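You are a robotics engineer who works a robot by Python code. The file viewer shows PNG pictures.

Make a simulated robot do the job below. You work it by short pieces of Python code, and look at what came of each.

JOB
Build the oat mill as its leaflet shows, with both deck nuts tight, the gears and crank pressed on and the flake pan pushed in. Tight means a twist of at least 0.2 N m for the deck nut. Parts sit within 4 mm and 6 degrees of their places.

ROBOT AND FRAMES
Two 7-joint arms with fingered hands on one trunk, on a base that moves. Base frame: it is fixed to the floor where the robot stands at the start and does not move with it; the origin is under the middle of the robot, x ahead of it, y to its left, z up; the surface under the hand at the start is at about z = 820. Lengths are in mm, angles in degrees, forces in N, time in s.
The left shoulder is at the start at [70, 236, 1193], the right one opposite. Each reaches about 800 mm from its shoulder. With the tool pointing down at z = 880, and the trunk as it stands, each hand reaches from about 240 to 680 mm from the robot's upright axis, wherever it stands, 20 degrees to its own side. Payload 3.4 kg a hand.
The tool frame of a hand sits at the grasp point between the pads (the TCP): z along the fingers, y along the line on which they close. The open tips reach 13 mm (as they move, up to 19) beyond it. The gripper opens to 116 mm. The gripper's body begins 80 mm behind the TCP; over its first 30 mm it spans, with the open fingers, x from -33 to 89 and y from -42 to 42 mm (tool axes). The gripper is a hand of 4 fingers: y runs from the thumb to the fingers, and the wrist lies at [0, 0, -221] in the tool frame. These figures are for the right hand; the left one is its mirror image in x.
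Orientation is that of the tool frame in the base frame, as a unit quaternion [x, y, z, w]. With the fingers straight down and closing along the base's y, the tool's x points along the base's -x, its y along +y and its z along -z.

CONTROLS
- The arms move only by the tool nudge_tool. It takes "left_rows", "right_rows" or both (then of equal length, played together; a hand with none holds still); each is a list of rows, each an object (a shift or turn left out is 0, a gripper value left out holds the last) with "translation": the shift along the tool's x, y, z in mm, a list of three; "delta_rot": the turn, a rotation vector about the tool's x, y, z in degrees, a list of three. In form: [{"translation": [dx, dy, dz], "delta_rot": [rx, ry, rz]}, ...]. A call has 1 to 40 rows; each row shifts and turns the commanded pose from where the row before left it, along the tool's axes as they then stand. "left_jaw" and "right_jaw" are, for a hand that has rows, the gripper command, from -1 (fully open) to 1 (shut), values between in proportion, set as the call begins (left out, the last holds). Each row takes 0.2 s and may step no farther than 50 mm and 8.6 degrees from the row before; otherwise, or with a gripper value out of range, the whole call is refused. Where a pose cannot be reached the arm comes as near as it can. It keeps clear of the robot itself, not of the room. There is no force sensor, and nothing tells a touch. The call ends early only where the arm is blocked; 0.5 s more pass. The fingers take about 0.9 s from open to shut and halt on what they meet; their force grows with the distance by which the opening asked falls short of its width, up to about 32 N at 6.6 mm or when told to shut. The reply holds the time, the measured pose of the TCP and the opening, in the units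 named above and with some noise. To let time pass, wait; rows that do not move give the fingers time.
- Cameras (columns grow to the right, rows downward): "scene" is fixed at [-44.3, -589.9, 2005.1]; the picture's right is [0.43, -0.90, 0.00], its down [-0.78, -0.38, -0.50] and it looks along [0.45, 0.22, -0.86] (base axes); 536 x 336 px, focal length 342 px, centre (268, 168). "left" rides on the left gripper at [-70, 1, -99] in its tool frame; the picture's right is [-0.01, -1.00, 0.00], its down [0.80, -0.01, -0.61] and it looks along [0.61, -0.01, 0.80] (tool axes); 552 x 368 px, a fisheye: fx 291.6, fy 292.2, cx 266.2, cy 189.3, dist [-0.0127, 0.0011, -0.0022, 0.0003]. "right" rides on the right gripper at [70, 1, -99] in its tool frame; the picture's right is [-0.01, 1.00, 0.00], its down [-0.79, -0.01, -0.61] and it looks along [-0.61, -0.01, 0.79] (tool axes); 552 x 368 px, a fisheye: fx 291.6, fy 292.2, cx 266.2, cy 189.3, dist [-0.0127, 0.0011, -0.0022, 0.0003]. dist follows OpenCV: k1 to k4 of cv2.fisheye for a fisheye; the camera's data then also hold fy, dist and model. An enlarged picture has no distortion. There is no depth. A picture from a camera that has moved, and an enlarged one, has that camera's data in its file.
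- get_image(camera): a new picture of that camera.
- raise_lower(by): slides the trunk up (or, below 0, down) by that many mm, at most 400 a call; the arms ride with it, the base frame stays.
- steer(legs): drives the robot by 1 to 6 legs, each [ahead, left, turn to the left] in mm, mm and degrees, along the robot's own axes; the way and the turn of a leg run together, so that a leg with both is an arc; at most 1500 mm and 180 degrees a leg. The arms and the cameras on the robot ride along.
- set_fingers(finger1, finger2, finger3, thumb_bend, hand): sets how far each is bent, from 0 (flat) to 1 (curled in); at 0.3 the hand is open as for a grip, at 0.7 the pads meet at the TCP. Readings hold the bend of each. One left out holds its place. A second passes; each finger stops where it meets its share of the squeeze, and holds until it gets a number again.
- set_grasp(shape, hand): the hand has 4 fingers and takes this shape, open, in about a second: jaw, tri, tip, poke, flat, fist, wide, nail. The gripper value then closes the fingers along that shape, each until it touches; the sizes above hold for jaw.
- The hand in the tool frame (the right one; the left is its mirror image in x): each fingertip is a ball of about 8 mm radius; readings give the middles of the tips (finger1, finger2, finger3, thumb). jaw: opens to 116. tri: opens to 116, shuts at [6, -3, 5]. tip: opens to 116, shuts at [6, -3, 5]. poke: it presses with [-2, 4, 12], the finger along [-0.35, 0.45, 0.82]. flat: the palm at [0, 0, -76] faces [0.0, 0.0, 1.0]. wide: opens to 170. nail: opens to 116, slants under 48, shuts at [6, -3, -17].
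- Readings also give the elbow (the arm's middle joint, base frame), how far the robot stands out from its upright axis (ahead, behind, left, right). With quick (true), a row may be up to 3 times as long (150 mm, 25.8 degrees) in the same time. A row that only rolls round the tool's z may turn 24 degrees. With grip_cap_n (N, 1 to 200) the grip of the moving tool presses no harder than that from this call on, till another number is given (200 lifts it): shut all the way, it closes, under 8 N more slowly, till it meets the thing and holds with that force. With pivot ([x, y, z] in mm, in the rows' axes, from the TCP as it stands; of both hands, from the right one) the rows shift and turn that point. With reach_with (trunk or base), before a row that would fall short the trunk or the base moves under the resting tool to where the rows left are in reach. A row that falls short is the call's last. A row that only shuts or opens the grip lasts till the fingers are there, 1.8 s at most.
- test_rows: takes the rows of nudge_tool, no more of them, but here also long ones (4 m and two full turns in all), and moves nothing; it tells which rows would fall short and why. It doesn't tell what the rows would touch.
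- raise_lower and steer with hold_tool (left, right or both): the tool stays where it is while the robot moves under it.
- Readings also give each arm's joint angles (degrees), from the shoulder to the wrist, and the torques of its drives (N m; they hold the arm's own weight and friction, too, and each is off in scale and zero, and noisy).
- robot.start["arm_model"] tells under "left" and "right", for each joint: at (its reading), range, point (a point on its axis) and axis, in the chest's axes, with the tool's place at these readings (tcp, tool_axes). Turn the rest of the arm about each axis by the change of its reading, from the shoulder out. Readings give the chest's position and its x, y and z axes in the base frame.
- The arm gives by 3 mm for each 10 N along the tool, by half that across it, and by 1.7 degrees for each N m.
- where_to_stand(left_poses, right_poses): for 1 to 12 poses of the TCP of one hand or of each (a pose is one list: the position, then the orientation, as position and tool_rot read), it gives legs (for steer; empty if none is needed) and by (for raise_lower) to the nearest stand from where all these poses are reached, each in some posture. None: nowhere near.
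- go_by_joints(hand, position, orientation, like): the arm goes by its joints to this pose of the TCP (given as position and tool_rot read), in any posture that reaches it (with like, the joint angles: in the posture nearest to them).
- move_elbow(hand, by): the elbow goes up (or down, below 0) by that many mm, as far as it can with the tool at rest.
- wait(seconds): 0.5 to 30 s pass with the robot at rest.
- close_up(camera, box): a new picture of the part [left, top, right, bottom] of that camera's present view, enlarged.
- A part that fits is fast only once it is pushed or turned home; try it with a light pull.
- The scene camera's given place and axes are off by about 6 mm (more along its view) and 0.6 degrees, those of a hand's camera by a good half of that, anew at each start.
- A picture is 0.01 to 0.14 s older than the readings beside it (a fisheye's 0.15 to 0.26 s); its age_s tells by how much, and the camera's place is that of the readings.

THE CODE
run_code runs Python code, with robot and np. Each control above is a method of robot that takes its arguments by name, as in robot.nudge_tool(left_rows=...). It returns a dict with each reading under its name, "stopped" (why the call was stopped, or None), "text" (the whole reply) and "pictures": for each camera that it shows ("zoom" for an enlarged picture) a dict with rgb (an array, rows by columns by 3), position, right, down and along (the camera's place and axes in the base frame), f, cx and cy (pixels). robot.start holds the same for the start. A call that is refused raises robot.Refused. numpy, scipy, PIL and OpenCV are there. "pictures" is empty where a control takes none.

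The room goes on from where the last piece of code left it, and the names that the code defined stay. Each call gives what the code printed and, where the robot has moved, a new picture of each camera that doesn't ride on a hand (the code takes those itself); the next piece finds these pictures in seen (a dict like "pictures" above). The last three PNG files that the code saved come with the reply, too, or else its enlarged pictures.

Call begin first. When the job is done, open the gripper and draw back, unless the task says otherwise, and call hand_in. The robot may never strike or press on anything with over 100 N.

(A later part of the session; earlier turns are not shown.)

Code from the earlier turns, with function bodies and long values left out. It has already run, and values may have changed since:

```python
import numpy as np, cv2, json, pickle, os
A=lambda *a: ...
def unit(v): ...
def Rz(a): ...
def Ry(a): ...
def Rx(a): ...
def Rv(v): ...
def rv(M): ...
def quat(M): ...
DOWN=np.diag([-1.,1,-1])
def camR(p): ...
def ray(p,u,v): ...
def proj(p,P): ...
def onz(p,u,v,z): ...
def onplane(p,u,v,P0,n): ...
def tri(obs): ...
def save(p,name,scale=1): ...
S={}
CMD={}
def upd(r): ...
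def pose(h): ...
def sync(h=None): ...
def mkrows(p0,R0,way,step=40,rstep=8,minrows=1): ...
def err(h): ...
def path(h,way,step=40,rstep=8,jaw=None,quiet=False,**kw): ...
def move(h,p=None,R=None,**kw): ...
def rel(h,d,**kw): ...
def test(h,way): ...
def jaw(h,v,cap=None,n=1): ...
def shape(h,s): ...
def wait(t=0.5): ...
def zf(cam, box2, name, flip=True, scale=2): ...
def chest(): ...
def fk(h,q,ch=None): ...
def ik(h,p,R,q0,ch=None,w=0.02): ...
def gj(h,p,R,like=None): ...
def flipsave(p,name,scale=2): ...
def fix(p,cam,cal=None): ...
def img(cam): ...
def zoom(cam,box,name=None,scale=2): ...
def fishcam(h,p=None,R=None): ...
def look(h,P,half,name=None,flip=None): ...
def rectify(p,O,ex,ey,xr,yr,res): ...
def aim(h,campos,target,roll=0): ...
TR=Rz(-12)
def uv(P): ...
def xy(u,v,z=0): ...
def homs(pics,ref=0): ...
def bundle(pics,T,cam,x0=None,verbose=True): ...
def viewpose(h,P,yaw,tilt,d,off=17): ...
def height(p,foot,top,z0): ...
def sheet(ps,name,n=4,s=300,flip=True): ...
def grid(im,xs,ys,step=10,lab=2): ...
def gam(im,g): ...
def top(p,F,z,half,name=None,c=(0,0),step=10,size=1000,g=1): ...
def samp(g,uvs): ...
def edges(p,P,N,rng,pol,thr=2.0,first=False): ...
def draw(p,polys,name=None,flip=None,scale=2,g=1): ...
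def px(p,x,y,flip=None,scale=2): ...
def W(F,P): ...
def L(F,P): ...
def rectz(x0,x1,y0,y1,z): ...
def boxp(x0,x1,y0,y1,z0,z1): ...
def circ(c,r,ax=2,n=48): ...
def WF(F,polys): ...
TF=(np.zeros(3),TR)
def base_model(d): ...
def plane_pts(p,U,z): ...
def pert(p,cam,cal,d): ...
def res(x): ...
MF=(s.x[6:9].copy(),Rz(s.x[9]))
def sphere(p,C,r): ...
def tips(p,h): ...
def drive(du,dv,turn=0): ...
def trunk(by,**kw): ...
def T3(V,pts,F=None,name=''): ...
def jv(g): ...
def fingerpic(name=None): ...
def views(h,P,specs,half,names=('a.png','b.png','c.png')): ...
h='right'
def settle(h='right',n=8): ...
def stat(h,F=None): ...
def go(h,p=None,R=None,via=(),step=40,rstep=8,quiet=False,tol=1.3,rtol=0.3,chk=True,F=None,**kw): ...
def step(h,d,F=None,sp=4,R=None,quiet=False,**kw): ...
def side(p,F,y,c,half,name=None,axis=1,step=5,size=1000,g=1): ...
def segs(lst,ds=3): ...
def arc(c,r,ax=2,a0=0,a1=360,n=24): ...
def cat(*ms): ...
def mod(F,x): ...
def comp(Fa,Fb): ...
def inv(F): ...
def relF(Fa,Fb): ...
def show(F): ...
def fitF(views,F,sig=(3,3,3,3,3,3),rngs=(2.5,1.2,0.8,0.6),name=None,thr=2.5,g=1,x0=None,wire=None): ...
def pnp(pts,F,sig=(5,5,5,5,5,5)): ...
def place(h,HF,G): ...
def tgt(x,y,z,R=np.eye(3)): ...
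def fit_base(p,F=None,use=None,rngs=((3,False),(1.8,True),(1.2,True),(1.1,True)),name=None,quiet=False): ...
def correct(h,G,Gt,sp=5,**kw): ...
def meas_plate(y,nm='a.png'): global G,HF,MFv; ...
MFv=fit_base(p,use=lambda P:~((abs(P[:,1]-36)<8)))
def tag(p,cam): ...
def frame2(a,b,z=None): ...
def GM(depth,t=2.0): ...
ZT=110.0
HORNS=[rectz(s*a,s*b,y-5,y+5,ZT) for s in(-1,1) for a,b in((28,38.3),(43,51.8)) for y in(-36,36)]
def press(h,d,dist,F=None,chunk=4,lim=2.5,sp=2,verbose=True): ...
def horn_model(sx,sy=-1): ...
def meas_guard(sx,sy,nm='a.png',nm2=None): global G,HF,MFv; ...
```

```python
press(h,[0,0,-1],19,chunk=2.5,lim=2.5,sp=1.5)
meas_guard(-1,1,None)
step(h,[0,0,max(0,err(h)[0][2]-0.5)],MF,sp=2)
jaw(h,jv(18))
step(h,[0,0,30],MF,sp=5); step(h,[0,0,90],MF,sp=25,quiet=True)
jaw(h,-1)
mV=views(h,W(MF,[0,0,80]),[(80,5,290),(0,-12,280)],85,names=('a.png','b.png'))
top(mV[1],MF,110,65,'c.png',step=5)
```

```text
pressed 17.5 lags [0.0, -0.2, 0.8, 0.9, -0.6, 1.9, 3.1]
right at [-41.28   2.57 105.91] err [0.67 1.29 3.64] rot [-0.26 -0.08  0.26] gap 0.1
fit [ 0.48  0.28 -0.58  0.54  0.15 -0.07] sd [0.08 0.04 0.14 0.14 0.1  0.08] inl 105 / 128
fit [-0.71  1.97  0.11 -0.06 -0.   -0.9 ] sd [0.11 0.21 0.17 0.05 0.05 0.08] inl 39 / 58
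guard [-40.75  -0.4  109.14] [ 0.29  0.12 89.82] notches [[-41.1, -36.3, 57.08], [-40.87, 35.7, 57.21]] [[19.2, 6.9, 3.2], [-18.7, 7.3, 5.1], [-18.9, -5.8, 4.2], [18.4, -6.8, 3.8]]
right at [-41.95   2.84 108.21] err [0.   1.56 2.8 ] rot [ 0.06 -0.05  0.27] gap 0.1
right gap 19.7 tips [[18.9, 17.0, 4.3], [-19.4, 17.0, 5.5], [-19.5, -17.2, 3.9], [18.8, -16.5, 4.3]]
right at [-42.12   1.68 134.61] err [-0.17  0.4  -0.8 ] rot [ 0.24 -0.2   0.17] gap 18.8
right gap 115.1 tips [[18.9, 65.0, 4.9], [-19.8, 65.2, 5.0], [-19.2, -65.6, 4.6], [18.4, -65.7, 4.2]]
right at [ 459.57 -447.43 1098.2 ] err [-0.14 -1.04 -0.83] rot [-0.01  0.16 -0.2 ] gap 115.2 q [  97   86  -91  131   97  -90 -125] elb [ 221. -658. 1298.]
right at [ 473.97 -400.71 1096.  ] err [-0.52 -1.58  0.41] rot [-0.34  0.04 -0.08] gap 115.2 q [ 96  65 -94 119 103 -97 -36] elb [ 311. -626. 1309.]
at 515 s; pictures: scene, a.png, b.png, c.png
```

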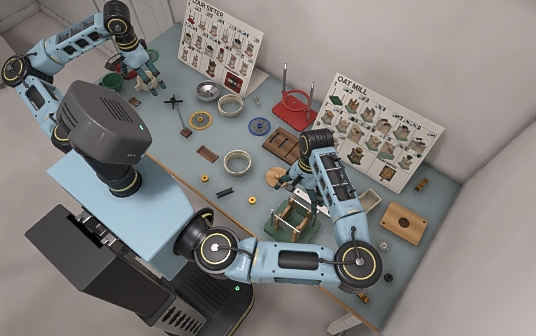

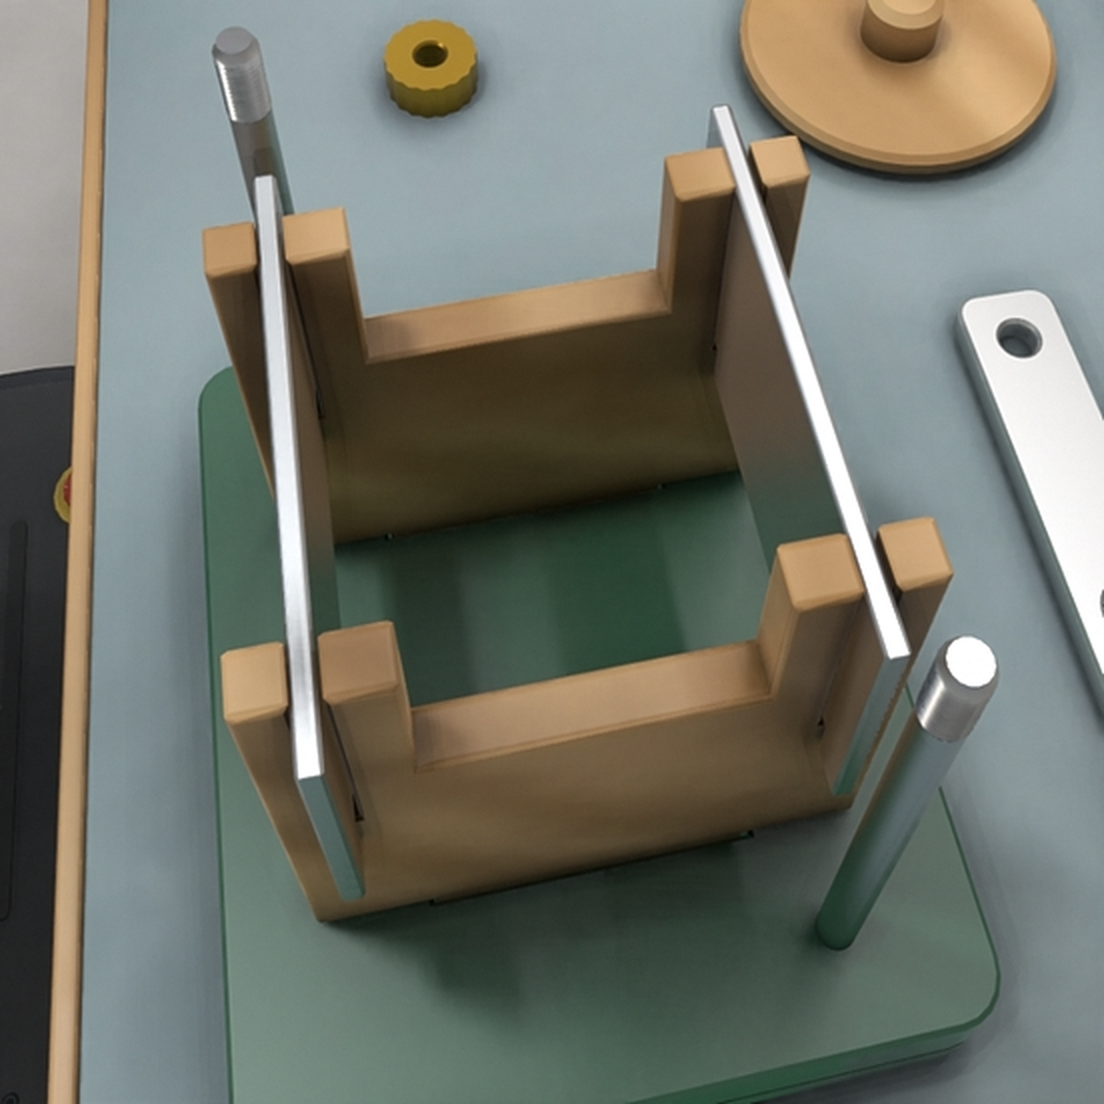

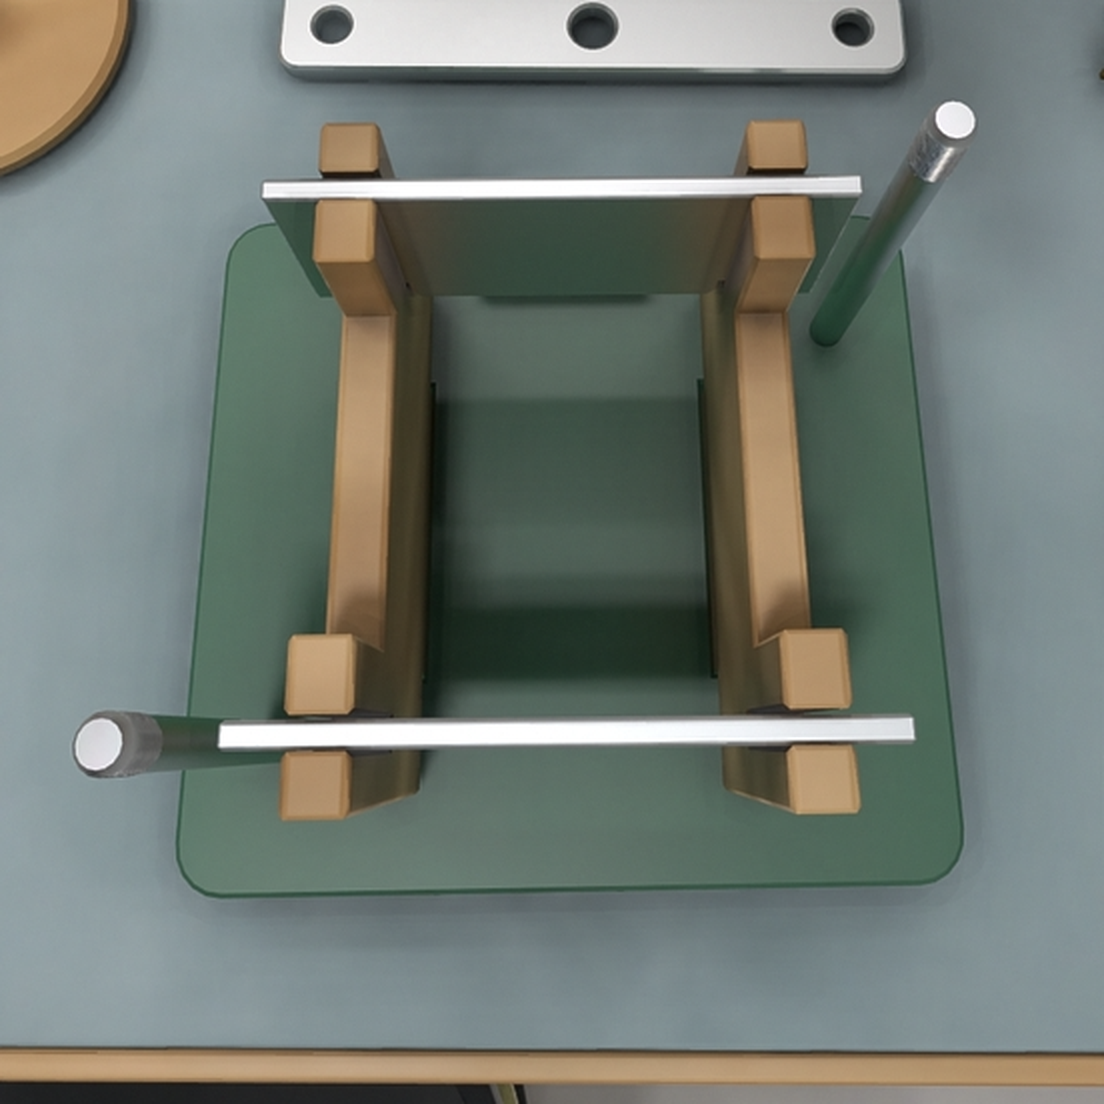

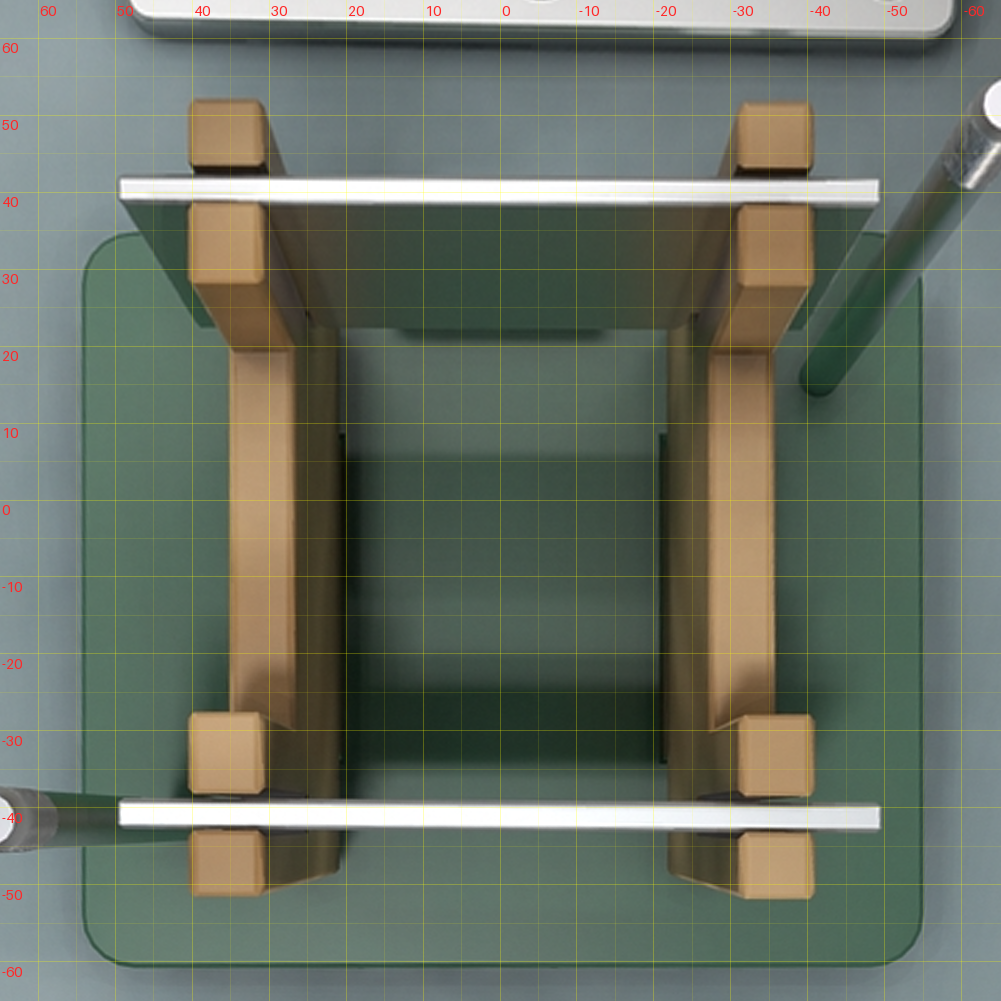

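```python
BF=frame2(xy(421.9,-676.1),xy(410.7,-741.1),820); print(show(BF))
BH=22.5
BLOCK=boxp(-33,33,5.75,8.5,0,BH)+boxp(-33,33,-8.5,-5.75,0,BH)+[rectz(-27.7,27.7,-5.75,5.75,BH)]+[np.array([[x,-8.5,BH],[x,8.5,BH]]) for x in(-20.8,-9.6,9.6,20.8)]
go(h,xy(450,-560,1080),TR@DOWN,quiet=True)
jaw(h,jv(50))
go(h,W(BF,[0,0,100]),BF[1]@DOWN,via=[(W(BF,[0,0,200]),BF[1]@DOWN)],step=25,F=BF)
p=look(h,W(BF,[0,0,15]),45); draw(p,WF(BF,BLOCK),'a.png',g=0.8); top(p,BF,BH,40,'b.png',step=5,g=0.8)
```

```text
[ 259.88 -779.67  820.  ] [  -0.     -0.   -111.78]
right gap 49.7 tips [[19.7, 32.3, 3.5], [-18.8, 31.6, 3.7], [-18.4, -31.4, 5.1], [18.0, -33.1, 5.6]]
right at [-0.13  2.02 99.5 ] err [-0.13  2.02 -0.5 ] rot [-0.25 -0.03 -0.24] gap 50.1 q [  88  101 -114   97   87  -63    7] elb [ 148. -664. 1283.]
at 527 s; pictures: scene, a.png, b.png
```

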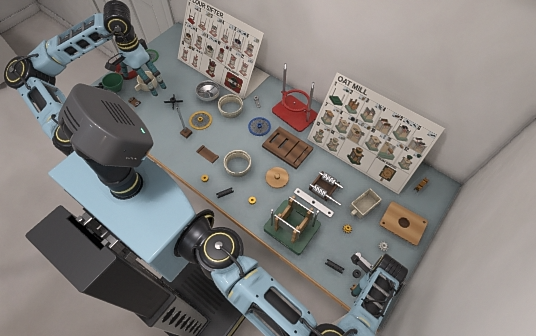

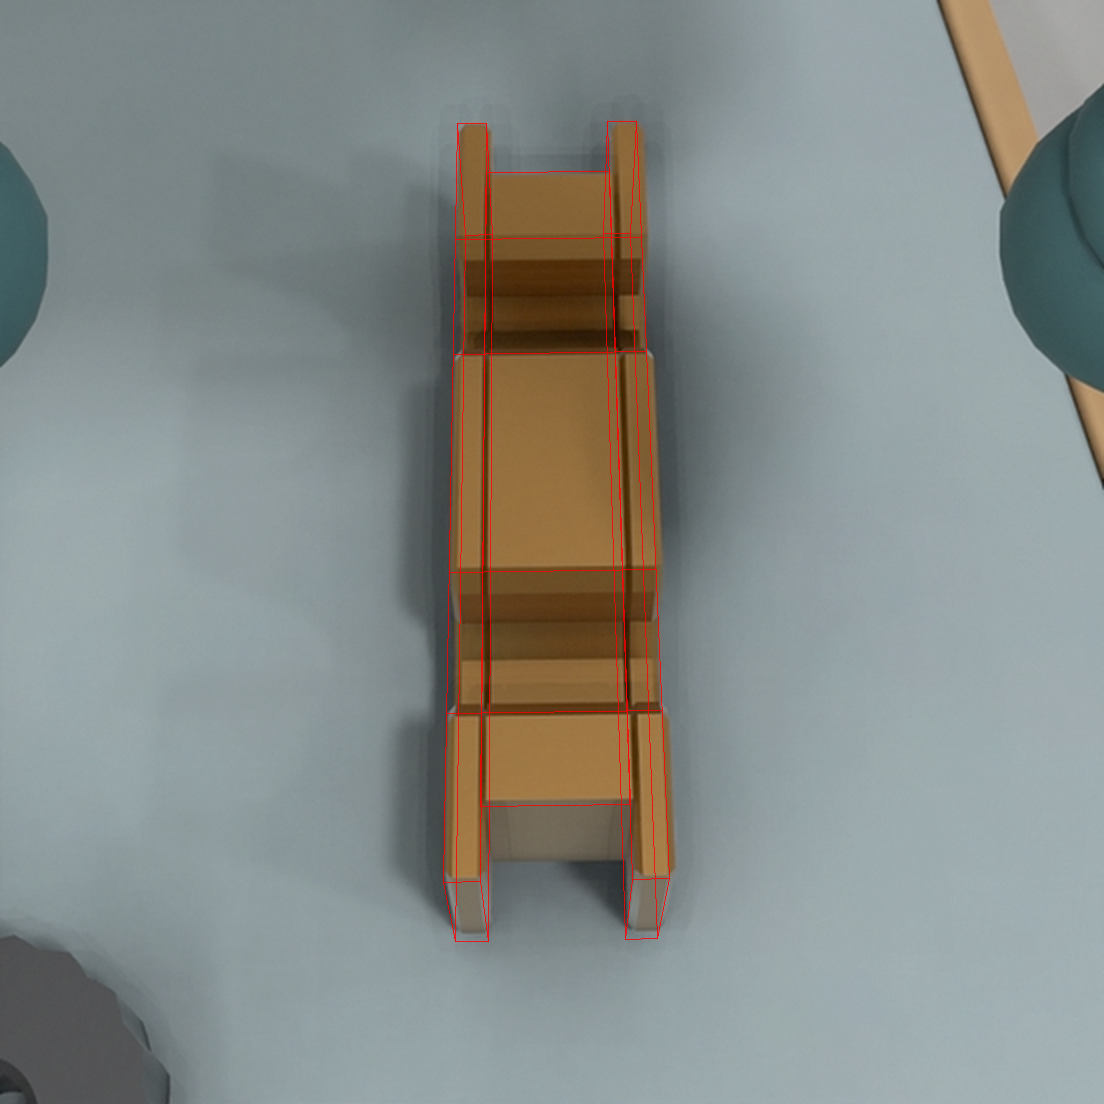

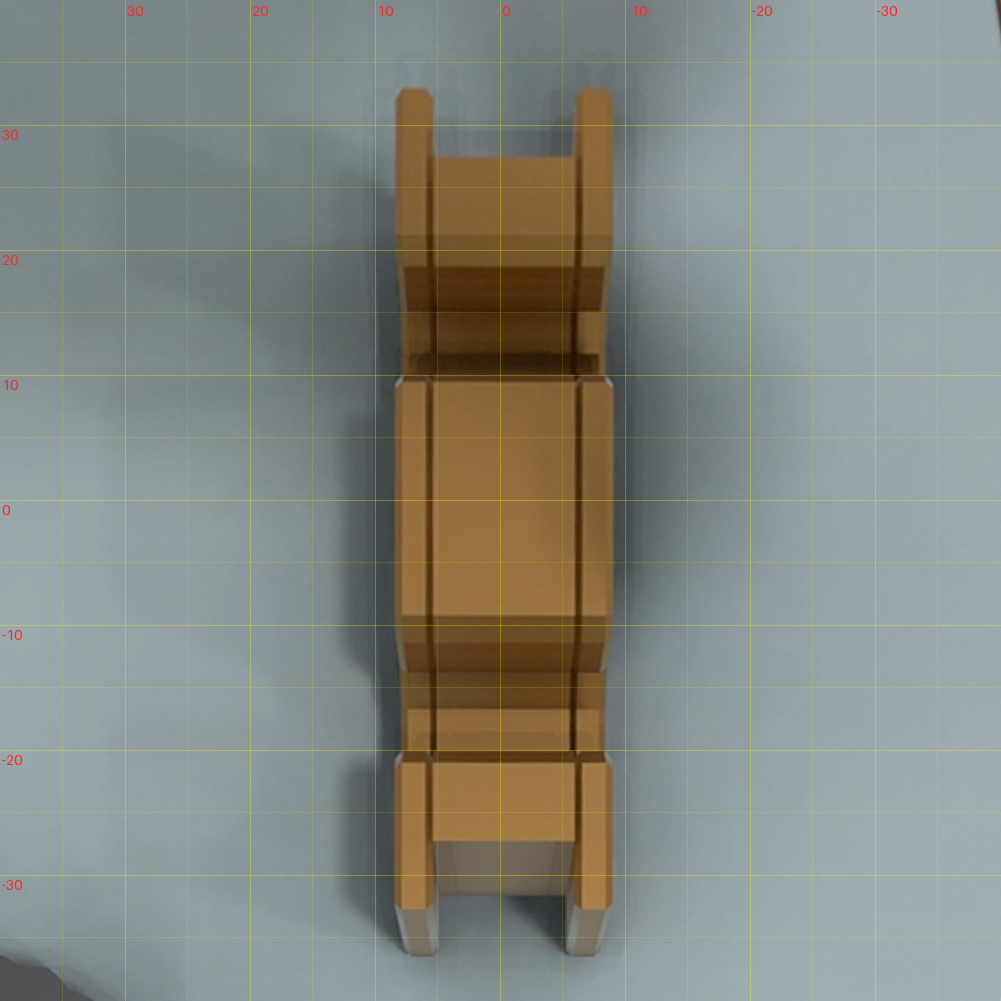

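```python
BF=(W(BF,[0.1,-0.35,0]),BF[1])
BLOCK=boxp(-33,33,5.7,8.7,0,BH)+boxp(-33,33,-8.7,-5.7,0,BH)+[rectz(-27.4,27.4,-5.7,5.7,BH)]+[np.array([[x,-8.7,BH],[x,8.7,BH]]) for x in(-21.1,-9.4,9.4,21.1)]
BM=segs([((x0,s*8.7,BH-0.5),(x1,s*8.7,BH-0.5)) for s in(-1,1) for x0,x1 in((-31.5,-22),(-8,8),(22,31.5))]+[((x,-4.5,BH),(x,4.5,BH)) for x in(-27.4,-21.1,-9.4,9.4,21.1,27.4)]+[((x,s*6.5,BH),(x,s*8,BH)) for s in(-1,1) for x in(-32.9,32.9)]+[((-32.4,s*8.7,2),(-32.4,s*8.7,BH-2)) for s in(-1,1)]+[((-33,s*6.5,0.3),(-33,s*8,0.3)) for s in(-1,1)],1.5)
jaw(h,jv(30))
correct(h,p['tool'],comp(BF,(A(0,0,40),DOWN)),sp=10)
p=look(h,W(BF,[0,0,15]),45)
G=fitF([(p,BM)],BF,sig=(1,1,0.5,.1,.1,1),rngs=(1.5,0.8,0.6),name='b.png',wire=BLOCK); print(L(G,p['tool'][0]))
correct(h,p['tool'],comp(G,(A(0,0,16),DOWN)),sp=4); stat(h,G)
jaw(h,1,cap=25); wait(0.5)
HF=relF(pose(h),G)
step(h,[0,0,16],G,sp=4); step(h,[0,0,130],G,sp=20)
p=look(h,W(pose(h),[3,0,0]),45)
G=fitF([(p,BM)],comp(p['tool'],HF),sig=(2,2,2,2,2,2),rngs=(2,1.2,0.8,0.6),name='a.png',wire=BLOCK); HF=relF(p['tool'],G); print(show(relF((np.zeros(3),DOWN),HF)))
```

```text
right gap 29.0 tips [[18.9, 22.7, 4.2], [-19.1, 22.9, 4.0], [-19.6, -21.7, 3.9], [17.8, -22.2, 5.8]]
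fit [0. 0. 0. 0. 0. 0.] sd [1.  1.  0.5 0.1 0.1 1. ] inl 0 / 130
[-1.83  0.2  40.81]
right at [-0.51  1.18 15.3 ] err [-2.41  3.04 -0.07] rot [-0.1   0.26  0.13] gap 29.9
right gap 0.1 tips [[18.4, 7.4, 5.8], [-19.4, 8.0, 4.9], [-18.9, -6.1, 4.7], [18.0, -5.6, 4.9]]
right at [ 2.82 -0.94 29.5 ] err [ 0.91  0.93 -1.87] rot [-0.1   0.26  0.13] gap 0.1
right at [  1.52   1.24 161.2 ] err [-0.39  3.1  -0.17] rot [-0.1   0.26  0.13] gap 0.1
fit [ 0.77  0.35 -3.23  0.03  3.29  3.82] sd [0.73 0.59 0.69 1.61 0.67 0.19] inl 27 / 130
[  1.34  -0.8  -18.53] [0.15 3.06 3.65]
at 539 s; pictures: scene, b.png, a.png
```

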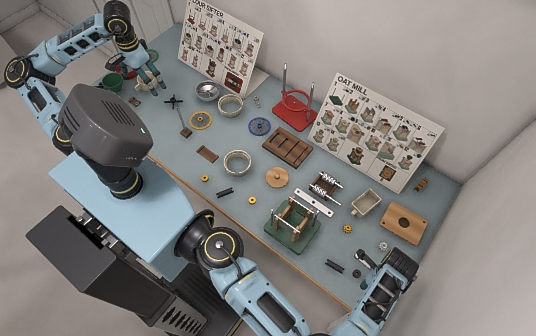

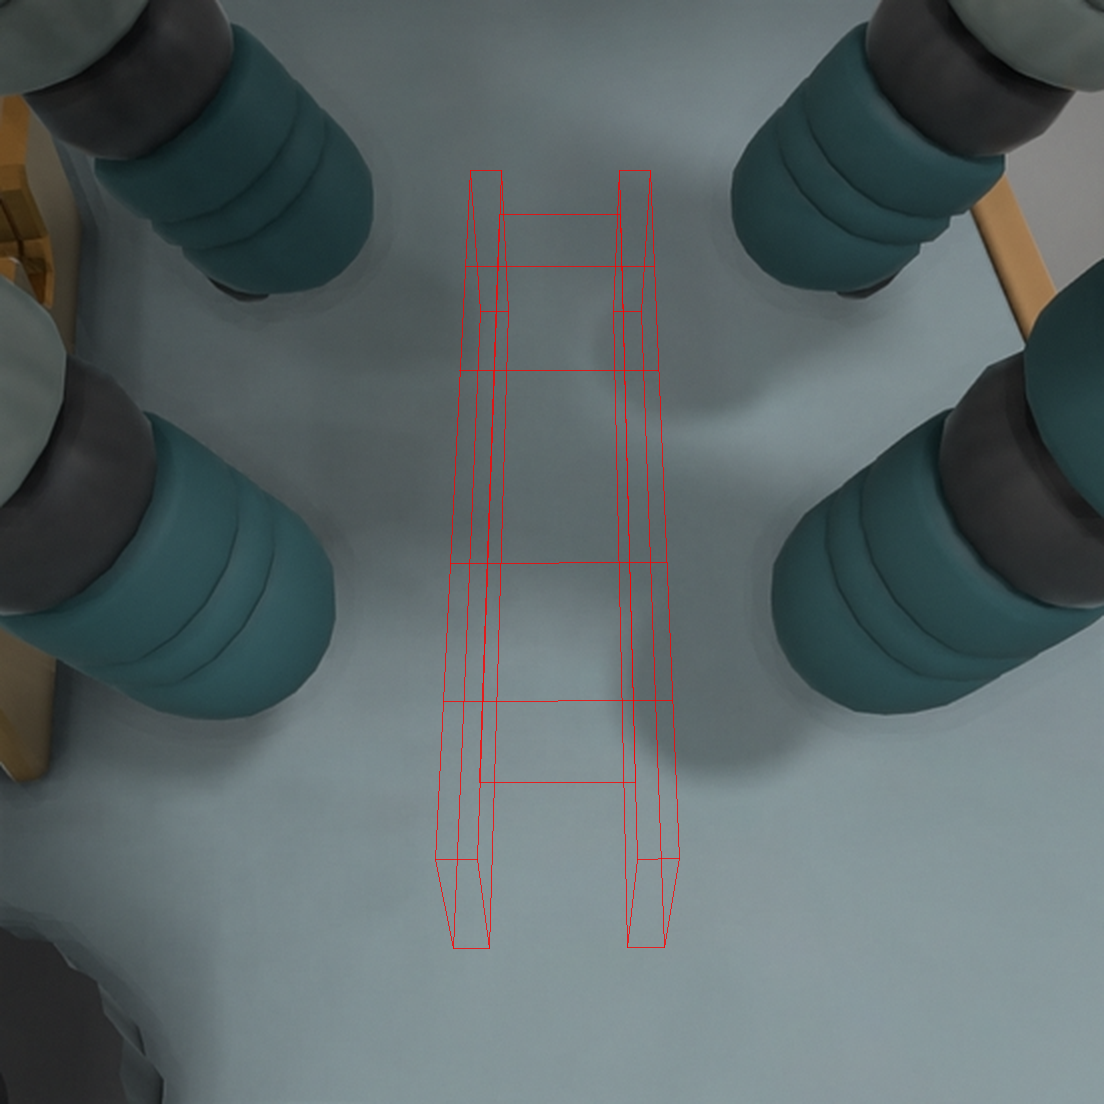

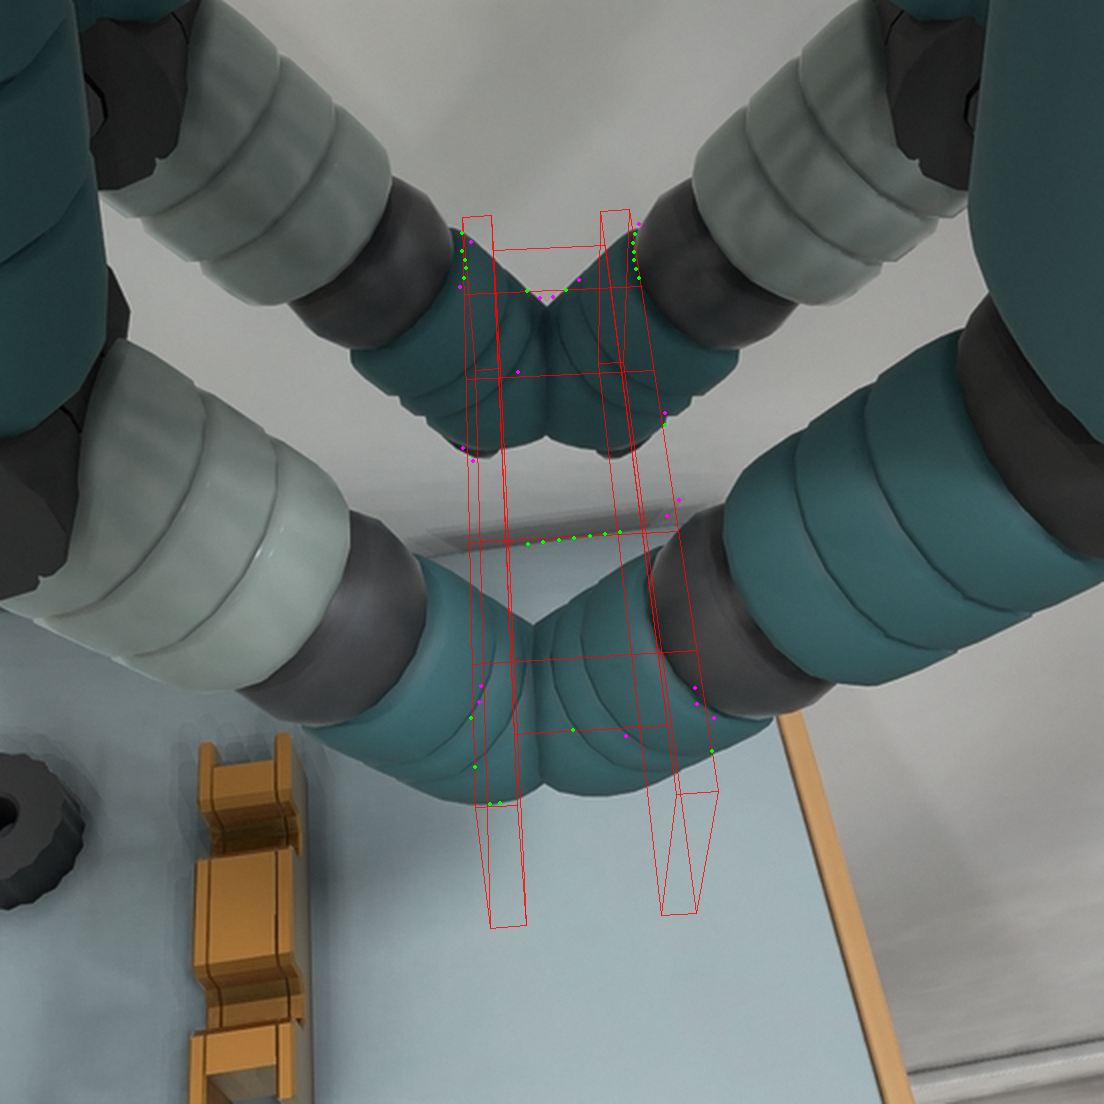

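```python
jaw(h,-1)
pp,R=viewpose(h,xy(475,-700,830),-100,-3,280); print(uv(pp))
go(h,pp,R)
p=look(h,xy(475,-700,830),100,'a.png')
top(p,TF,820+BH,80,'b.png',c=(475,-705),step=10,g=0.8)
```

```text
right gap 115.5 tips [[18.6, 64.3, 5.3], [-18.5, 64.2, 4.5], [-18.6, -64.4, 5.7], [17.7, -65.5, 5.3]]
[ 479.37 -680.18  994.25]
right at [ 479.2  -680.23  995.5 ] err [-0.17 -0.06  1.25] rot [ 0.02 -0.16 -0.02] gap 115.4 q [ 86  95 -99  95  92 -76   9] elb [ 177. -663. 1283.]
at 545 s; pictures: scene, a.png, b.png
```

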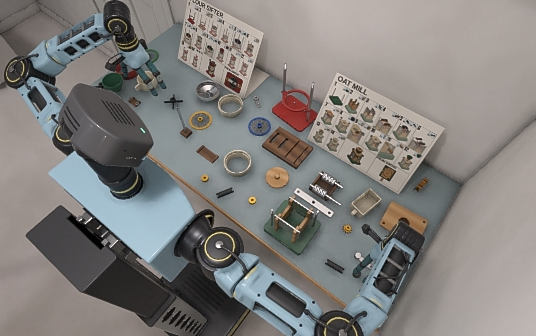

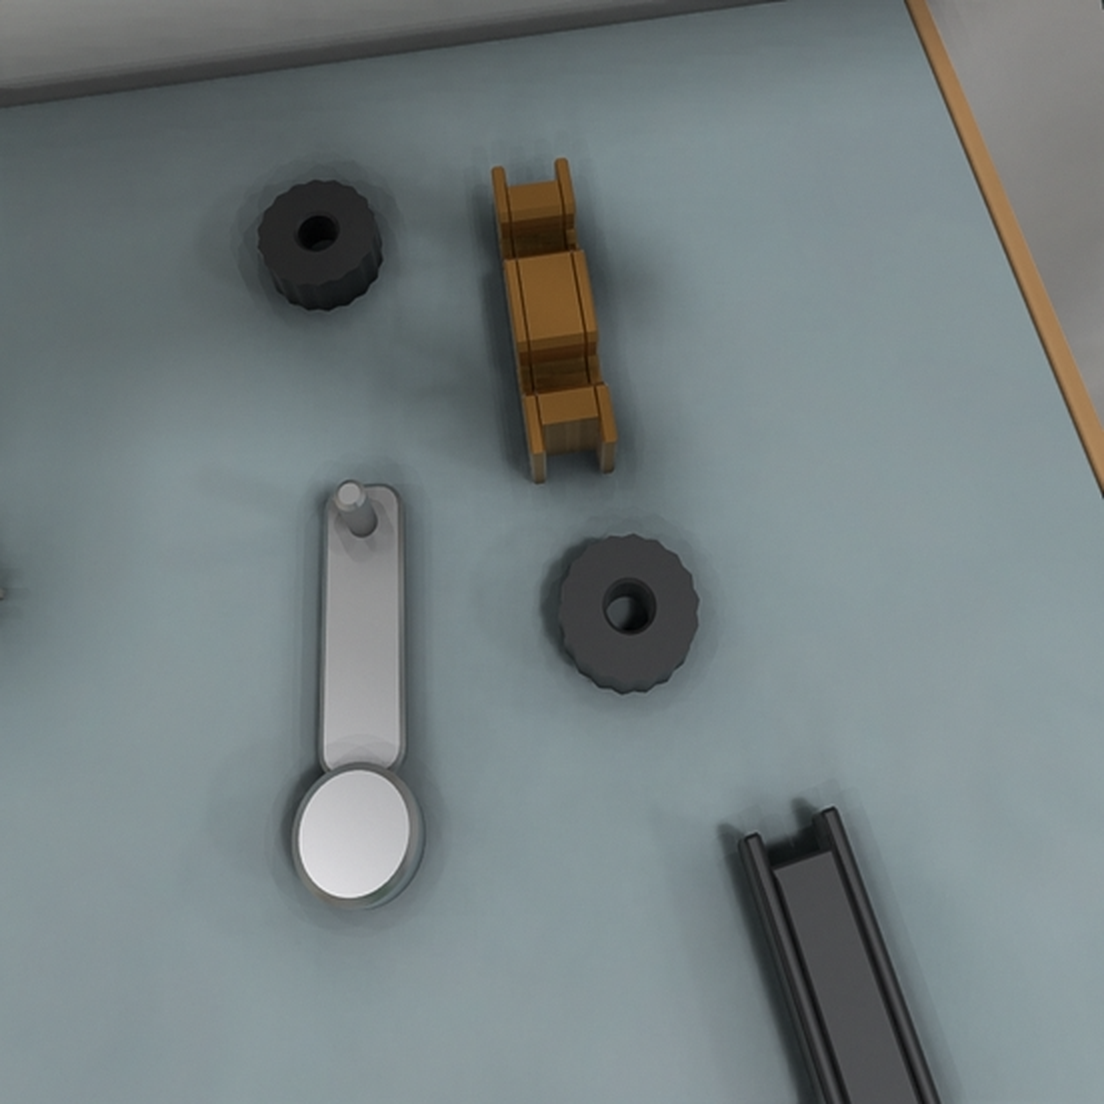

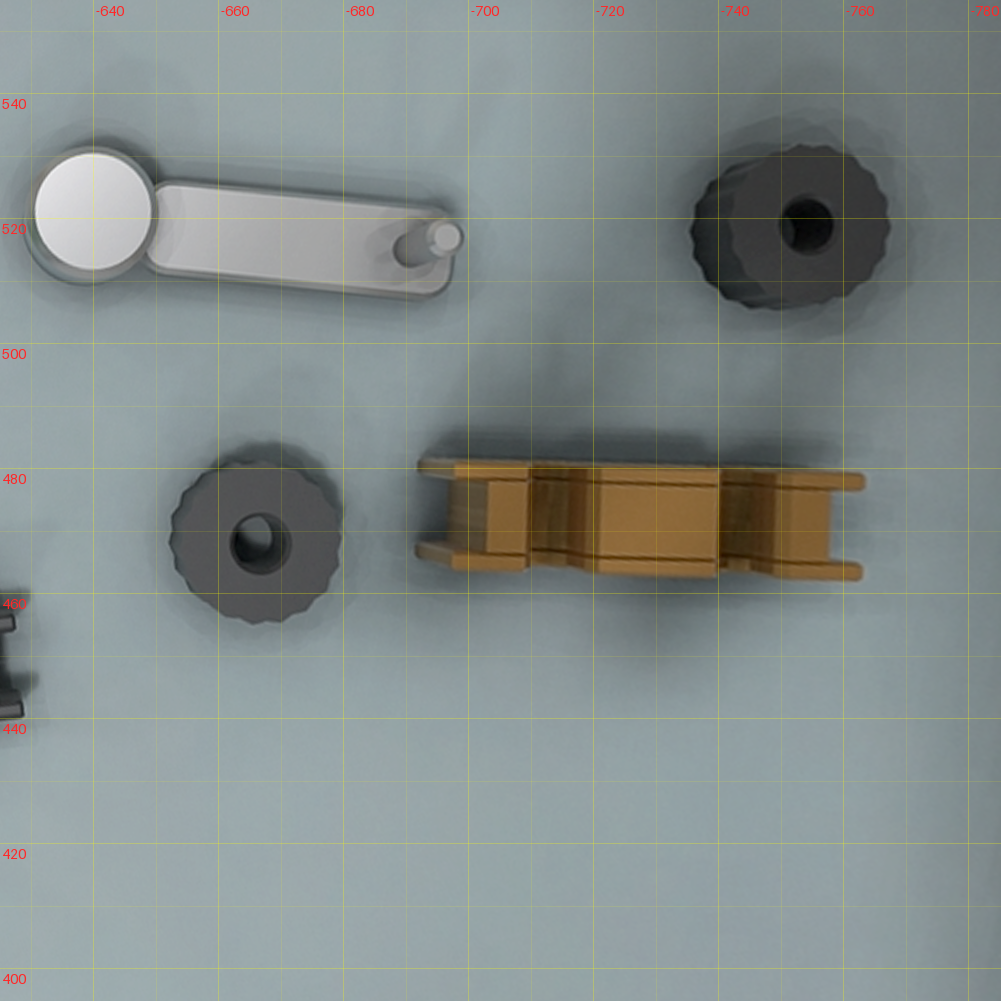

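```python
for x,y in[(0,107),(400,62),(780,3),(0,88),(400,45)]: print(uv(onz(*px(p,x,y),820)))
print(S['stands out'],uv([*S['robot x, y, heading'][:2],0]),uv(pose(h)[0]))
BF=frame2(xy(472.3,-697.5),xy(470.7,-763.3),820)
jaw(h,jv(32))
go(h,W(BF,[-15,0,60]),BF[1]@DOWN,step=20,F=BF); print(S['stands out'])
p=look(h,W(BF,[0,0,15]),45)
G=fitF([(p,BM)],BF,sig=(1,1,0.5,.1,.1,1),rngs=(1.5,0.8,0.6),name='b.png',wire=BLOCK); print(L(G,p['tool'][0]))
```

```text
[ 598.16 -816.39  820.  ]
[ 496.94 -811.85  820.  ]
[ 394.67 -812.56  820.  ]
[ 598.52 -822.34  820.  ]
[ 496.34 -817.25  820.  ]
[456.0, 263.0, 571.0, 587.0] [ 103.87 -151.      0.  ] [ 479.2  -680.23  995.5 ]
right gap 30.9 tips [[18.5, 23.7, 5.0], [-18.6, 24.0, 5.2], [-18.5, -23.9, 5.2], [17.8, -24.2, 4.6]]
right at [-15.05   2.03  59.5 ] err [-0.05  2.03 -0.5 ] rot [-0.07  0.09  0.32] gap 31.2 q [  73   84 -108   79   95  -56   -5] elb [ 222. -659. 1271.]
[430.0, 263.0, 571.0, 601.0]
fit [-0.06  1.37 -0.33  0.03 -0.02 -0.39] sd [0.15 0.05 0.21 0.1  0.09 0.09] inl 125 / 130
[-14.84   0.26  60.18]
at 551 s; pictures: scene, b.png
```

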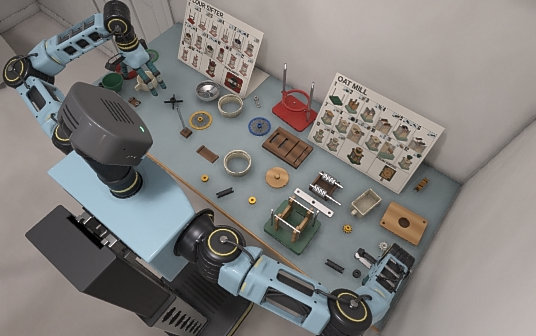

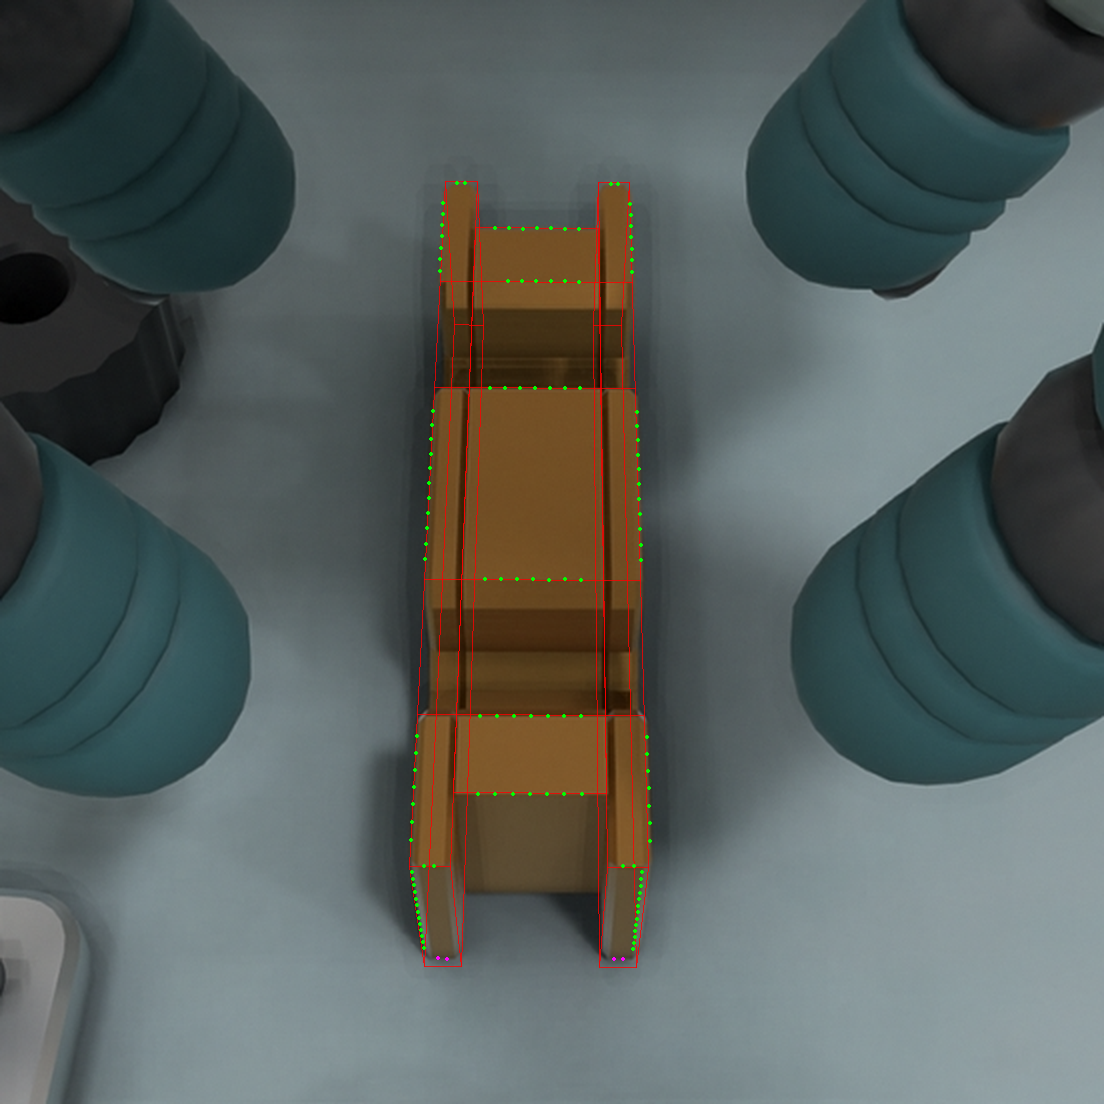

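```python
jaw(h,jv(26))
correct(h,p['tool'],comp(G,(A(0,0,42),DOWN)),sp=8)
p=look(h,W(G,[0,0,15]),45)
def check(p,M,F,sig=(1,1,0.5,.1,.1,1),rngs=(1.5,0.8,0.6),frac=0.6,**kw):
    import io,contextlib,re
    b=io.StringIO()
    with contextlib.redirect_stdout(b): G=fitF([(p,M)],F,sig=sig,rngs=rngs,**kw)
    t=b.getvalue(); print(t.strip()); a,n=map(int,re.findall(r'inl (\d+) / (\d+)',t)[0])
    if a<frac*n: raise RuntimeError('part not where expected')
    return G
G=check(p,BM,G,name='b.png',wire=BLOCK); print(L(G,p['tool'][0]))
correct(h,p['tool'],comp(G,(A(0,0,16),DOWN)),sp=4); stat(h,G)
jaw(h,1,cap=25); wait(0.5)
HF=relF(pose(h),G)
step(h,[0,0,16],G,sp=4); step(h,[-30,0,130],G,sp=20)
p=look(h,W(pose(h),[3,0,0]),45)
G=check(p,BM,comp(p['tool'],HF),sig=(2,2,2,2,2,2),rngs=(2,1.2,0.8,0.6),name='a.png',wire=BLOCK); HF=relF(p['tool'],G); print(show(relF((np.zeros(3),DOWN),HF)))
```

```text
right gap 25.3 tips [[18.9, 20.1, 4.1], [-19.2, 20.4, 3.7], [-19.0, -20.4, 4.8], [17.8, -21.2, 5.4]]
fit [ 0.67  0.18  0.35  0.03 -0.06 -0.09] sd [0.12 0.05 0.18 0.1  0.09 0.09] inl 126 / 130
[-0.75 -1.28 43.13]
right at [ 0.38 -1.96 14.78] err [ 0.33 -1.38  0.1 ] rot [0.31 0.02 0.24] gap 26.1
right gap 15.2 tips [[19.4, 14.2, 3.6], [-18.7, 14.0, 4.4], [-18.7, -13.3, 4.2], [17.8, -13.0, 3.2]]
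right at [ 0.41 -0.71 30.78] err [ 0.36 -0.12  0.1 ] rot [0.31 0.02 0.24] gap 15.3
right at [-30.07  -3.29 162.22] err [-0.12 -2.7   1.54] rot [0.31 0.02 0.24] gap 15.1
fit [ 1.58 -1.74 -0.89 -1.01 -0.47  0.27] sd [0.19 0.13 0.19 0.39 0.2  0.11] inl 116 / 130
[  1.01   0.3  -15.17] [-0.99 -0.22 -0.04]
at 561 s; pictures: scene, b.png, a.png
```

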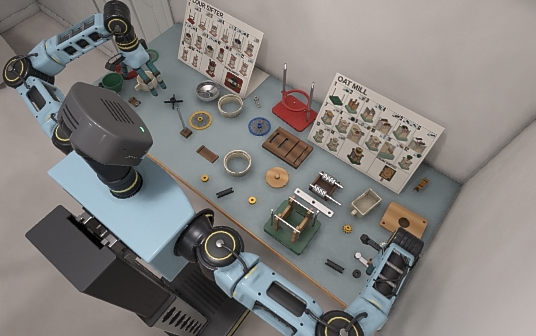

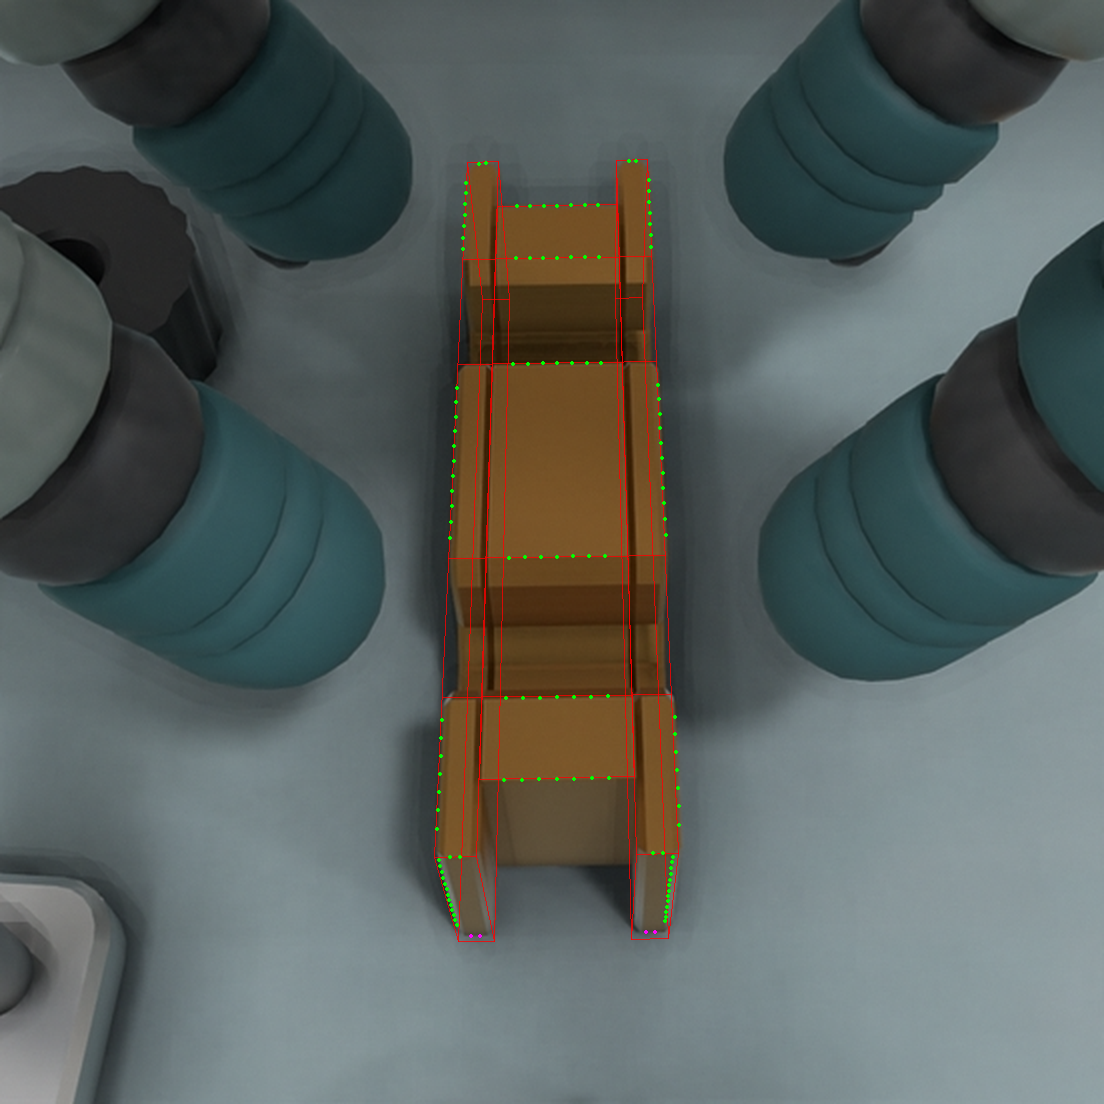

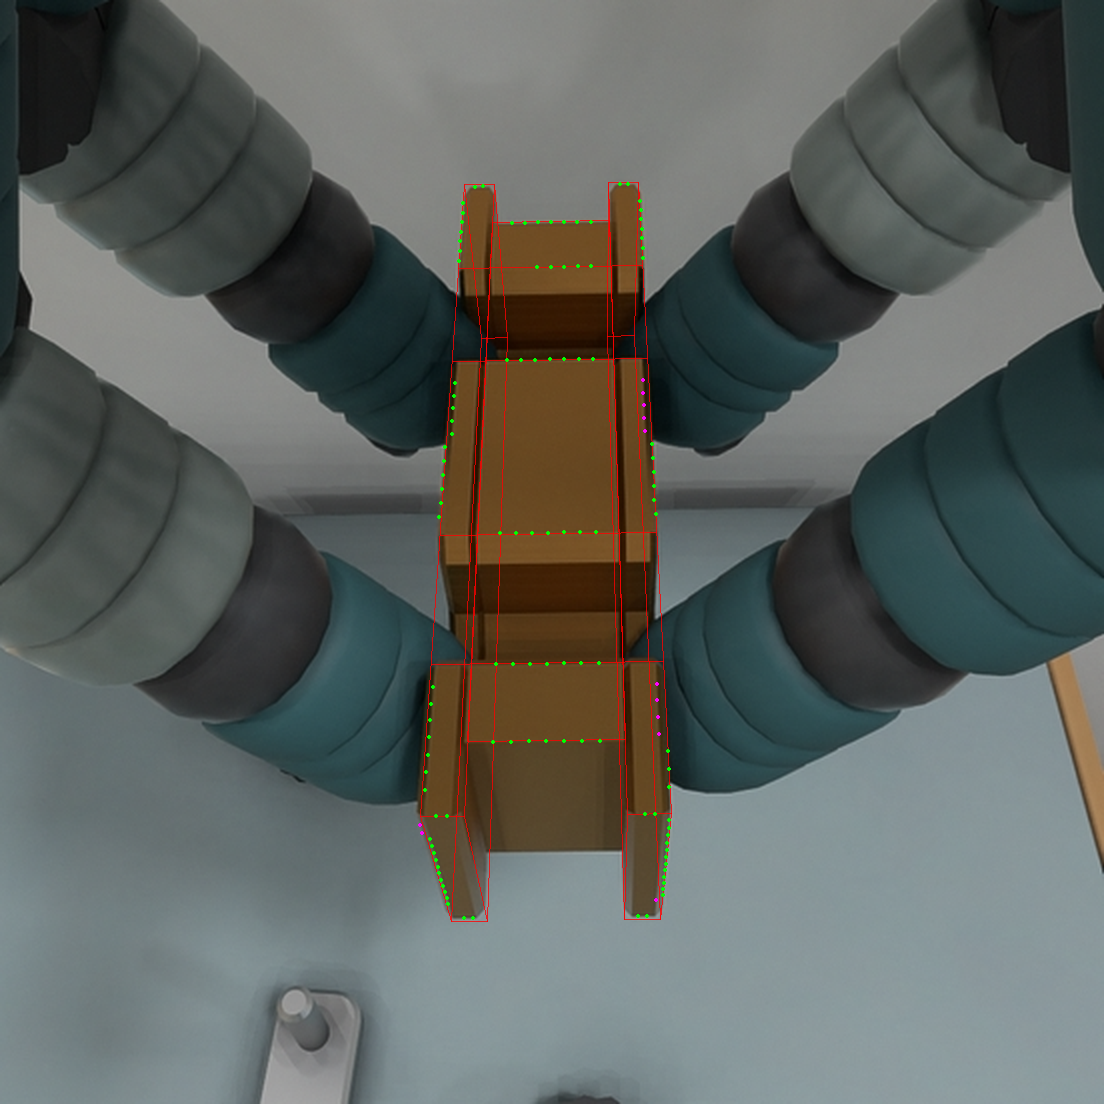

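```python
def horn_front(y,far=True):
    L_=[]
    for x in(-43.6,-51.6): L_+=[((x,y-3.5,ZT),(x,y+3.5,ZT))]*2
    for s in(-1,1):
        L_+=[((-50.5,y+s*5,ZT-0.6),(-45,y+s*5,ZT-0.6))]*2+[((-51.4,y+s*5,ZT-3),(-51.4,y+s*5,ZT-25))]
    if far:
        yo=-y
        for x in(-43.6,-28.3): L_+=[((x,yo-3.5,ZT),(x,yo+3.5,ZT))]
        L_+=[((-42.7,-25,109.5),(-42.7,25,109.5)),((-39.3,-25,109.5),(-39.3,25,109.5))][:0]
    return segs(L_,1.5)
def meas_part(M,wire,y,nm='a.png',nm2=None,sig=(1,1,1,1,1,1),g=1):
    global G,HF,MFv,pic
    pic=look(h,W(pose(h),[3,0,0]),45)
    G=check(pic,M,comp(pic['tool'],HF),sig=sig,rngs=(1.5,0.8,0.6),name=nm,wire=wire,frac=0.4,g=g); HF=relF(pic['tool'],G)
    p=look(h,W(MF,[-30,y*0.2,110]),68)
    MFv=fitF([(p,horn_front(y))],MF,sig=(1,1,0.4,.05,.05,.1),rngs=(1.5,0.8,0.6),name=nm2,wire=HORNS)
    G=comp(p['tool'],HF)
    print('part in mill',show(relF(MFv,G)),'gap',S['right_finger_gap'])
go(h,xy(470,-620,1060),quiet=True)
pp,R=place(h,HF,tgt(0,-36,180)); go(h,pp,R,step=25,F=MF)
pp,R=place(h,HF,tgt(0,-36,118)); go(h,pp,R,step=10,F=MF)
meas_part(BM,BLOCK,-36,'a.png','b.png')
```

```text
right at [ -1.58 -36.13 194.31] err [-0.62  0.43 -0.85] rot [-0.23 -0.21 -0.13] gap 14.8 q [ 82  80 -88 130  86 -86 -40] elb [ 251. -653. 1289.]
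right at [ -1.38 -36.09 133.01] err [-0.43  0.47 -0.15] rot [-0.23 -0.21 -0.13] gap 14.8 q [ 75  78 -92 127  78 -78 -40] elb [ 258. -654. 1273.]
fit [-0.73 -0.14  0.54  1.49  0.95  1.07] sd [0.22 0.13 0.22 0.4  0.22 0.11] inl 95 / 130
fit [ 0.62  0.42  0.41 -0.    0.01 -0.13] sd [0.14 0.12 0.34 0.05 0.05 0.07] inl 64 / 76
part in mill [ -1.54 -35.69 118.41] [1.41 0.73 1.16] gap 14.8
at 575 s; pictures: scene, a.png, b.png
```

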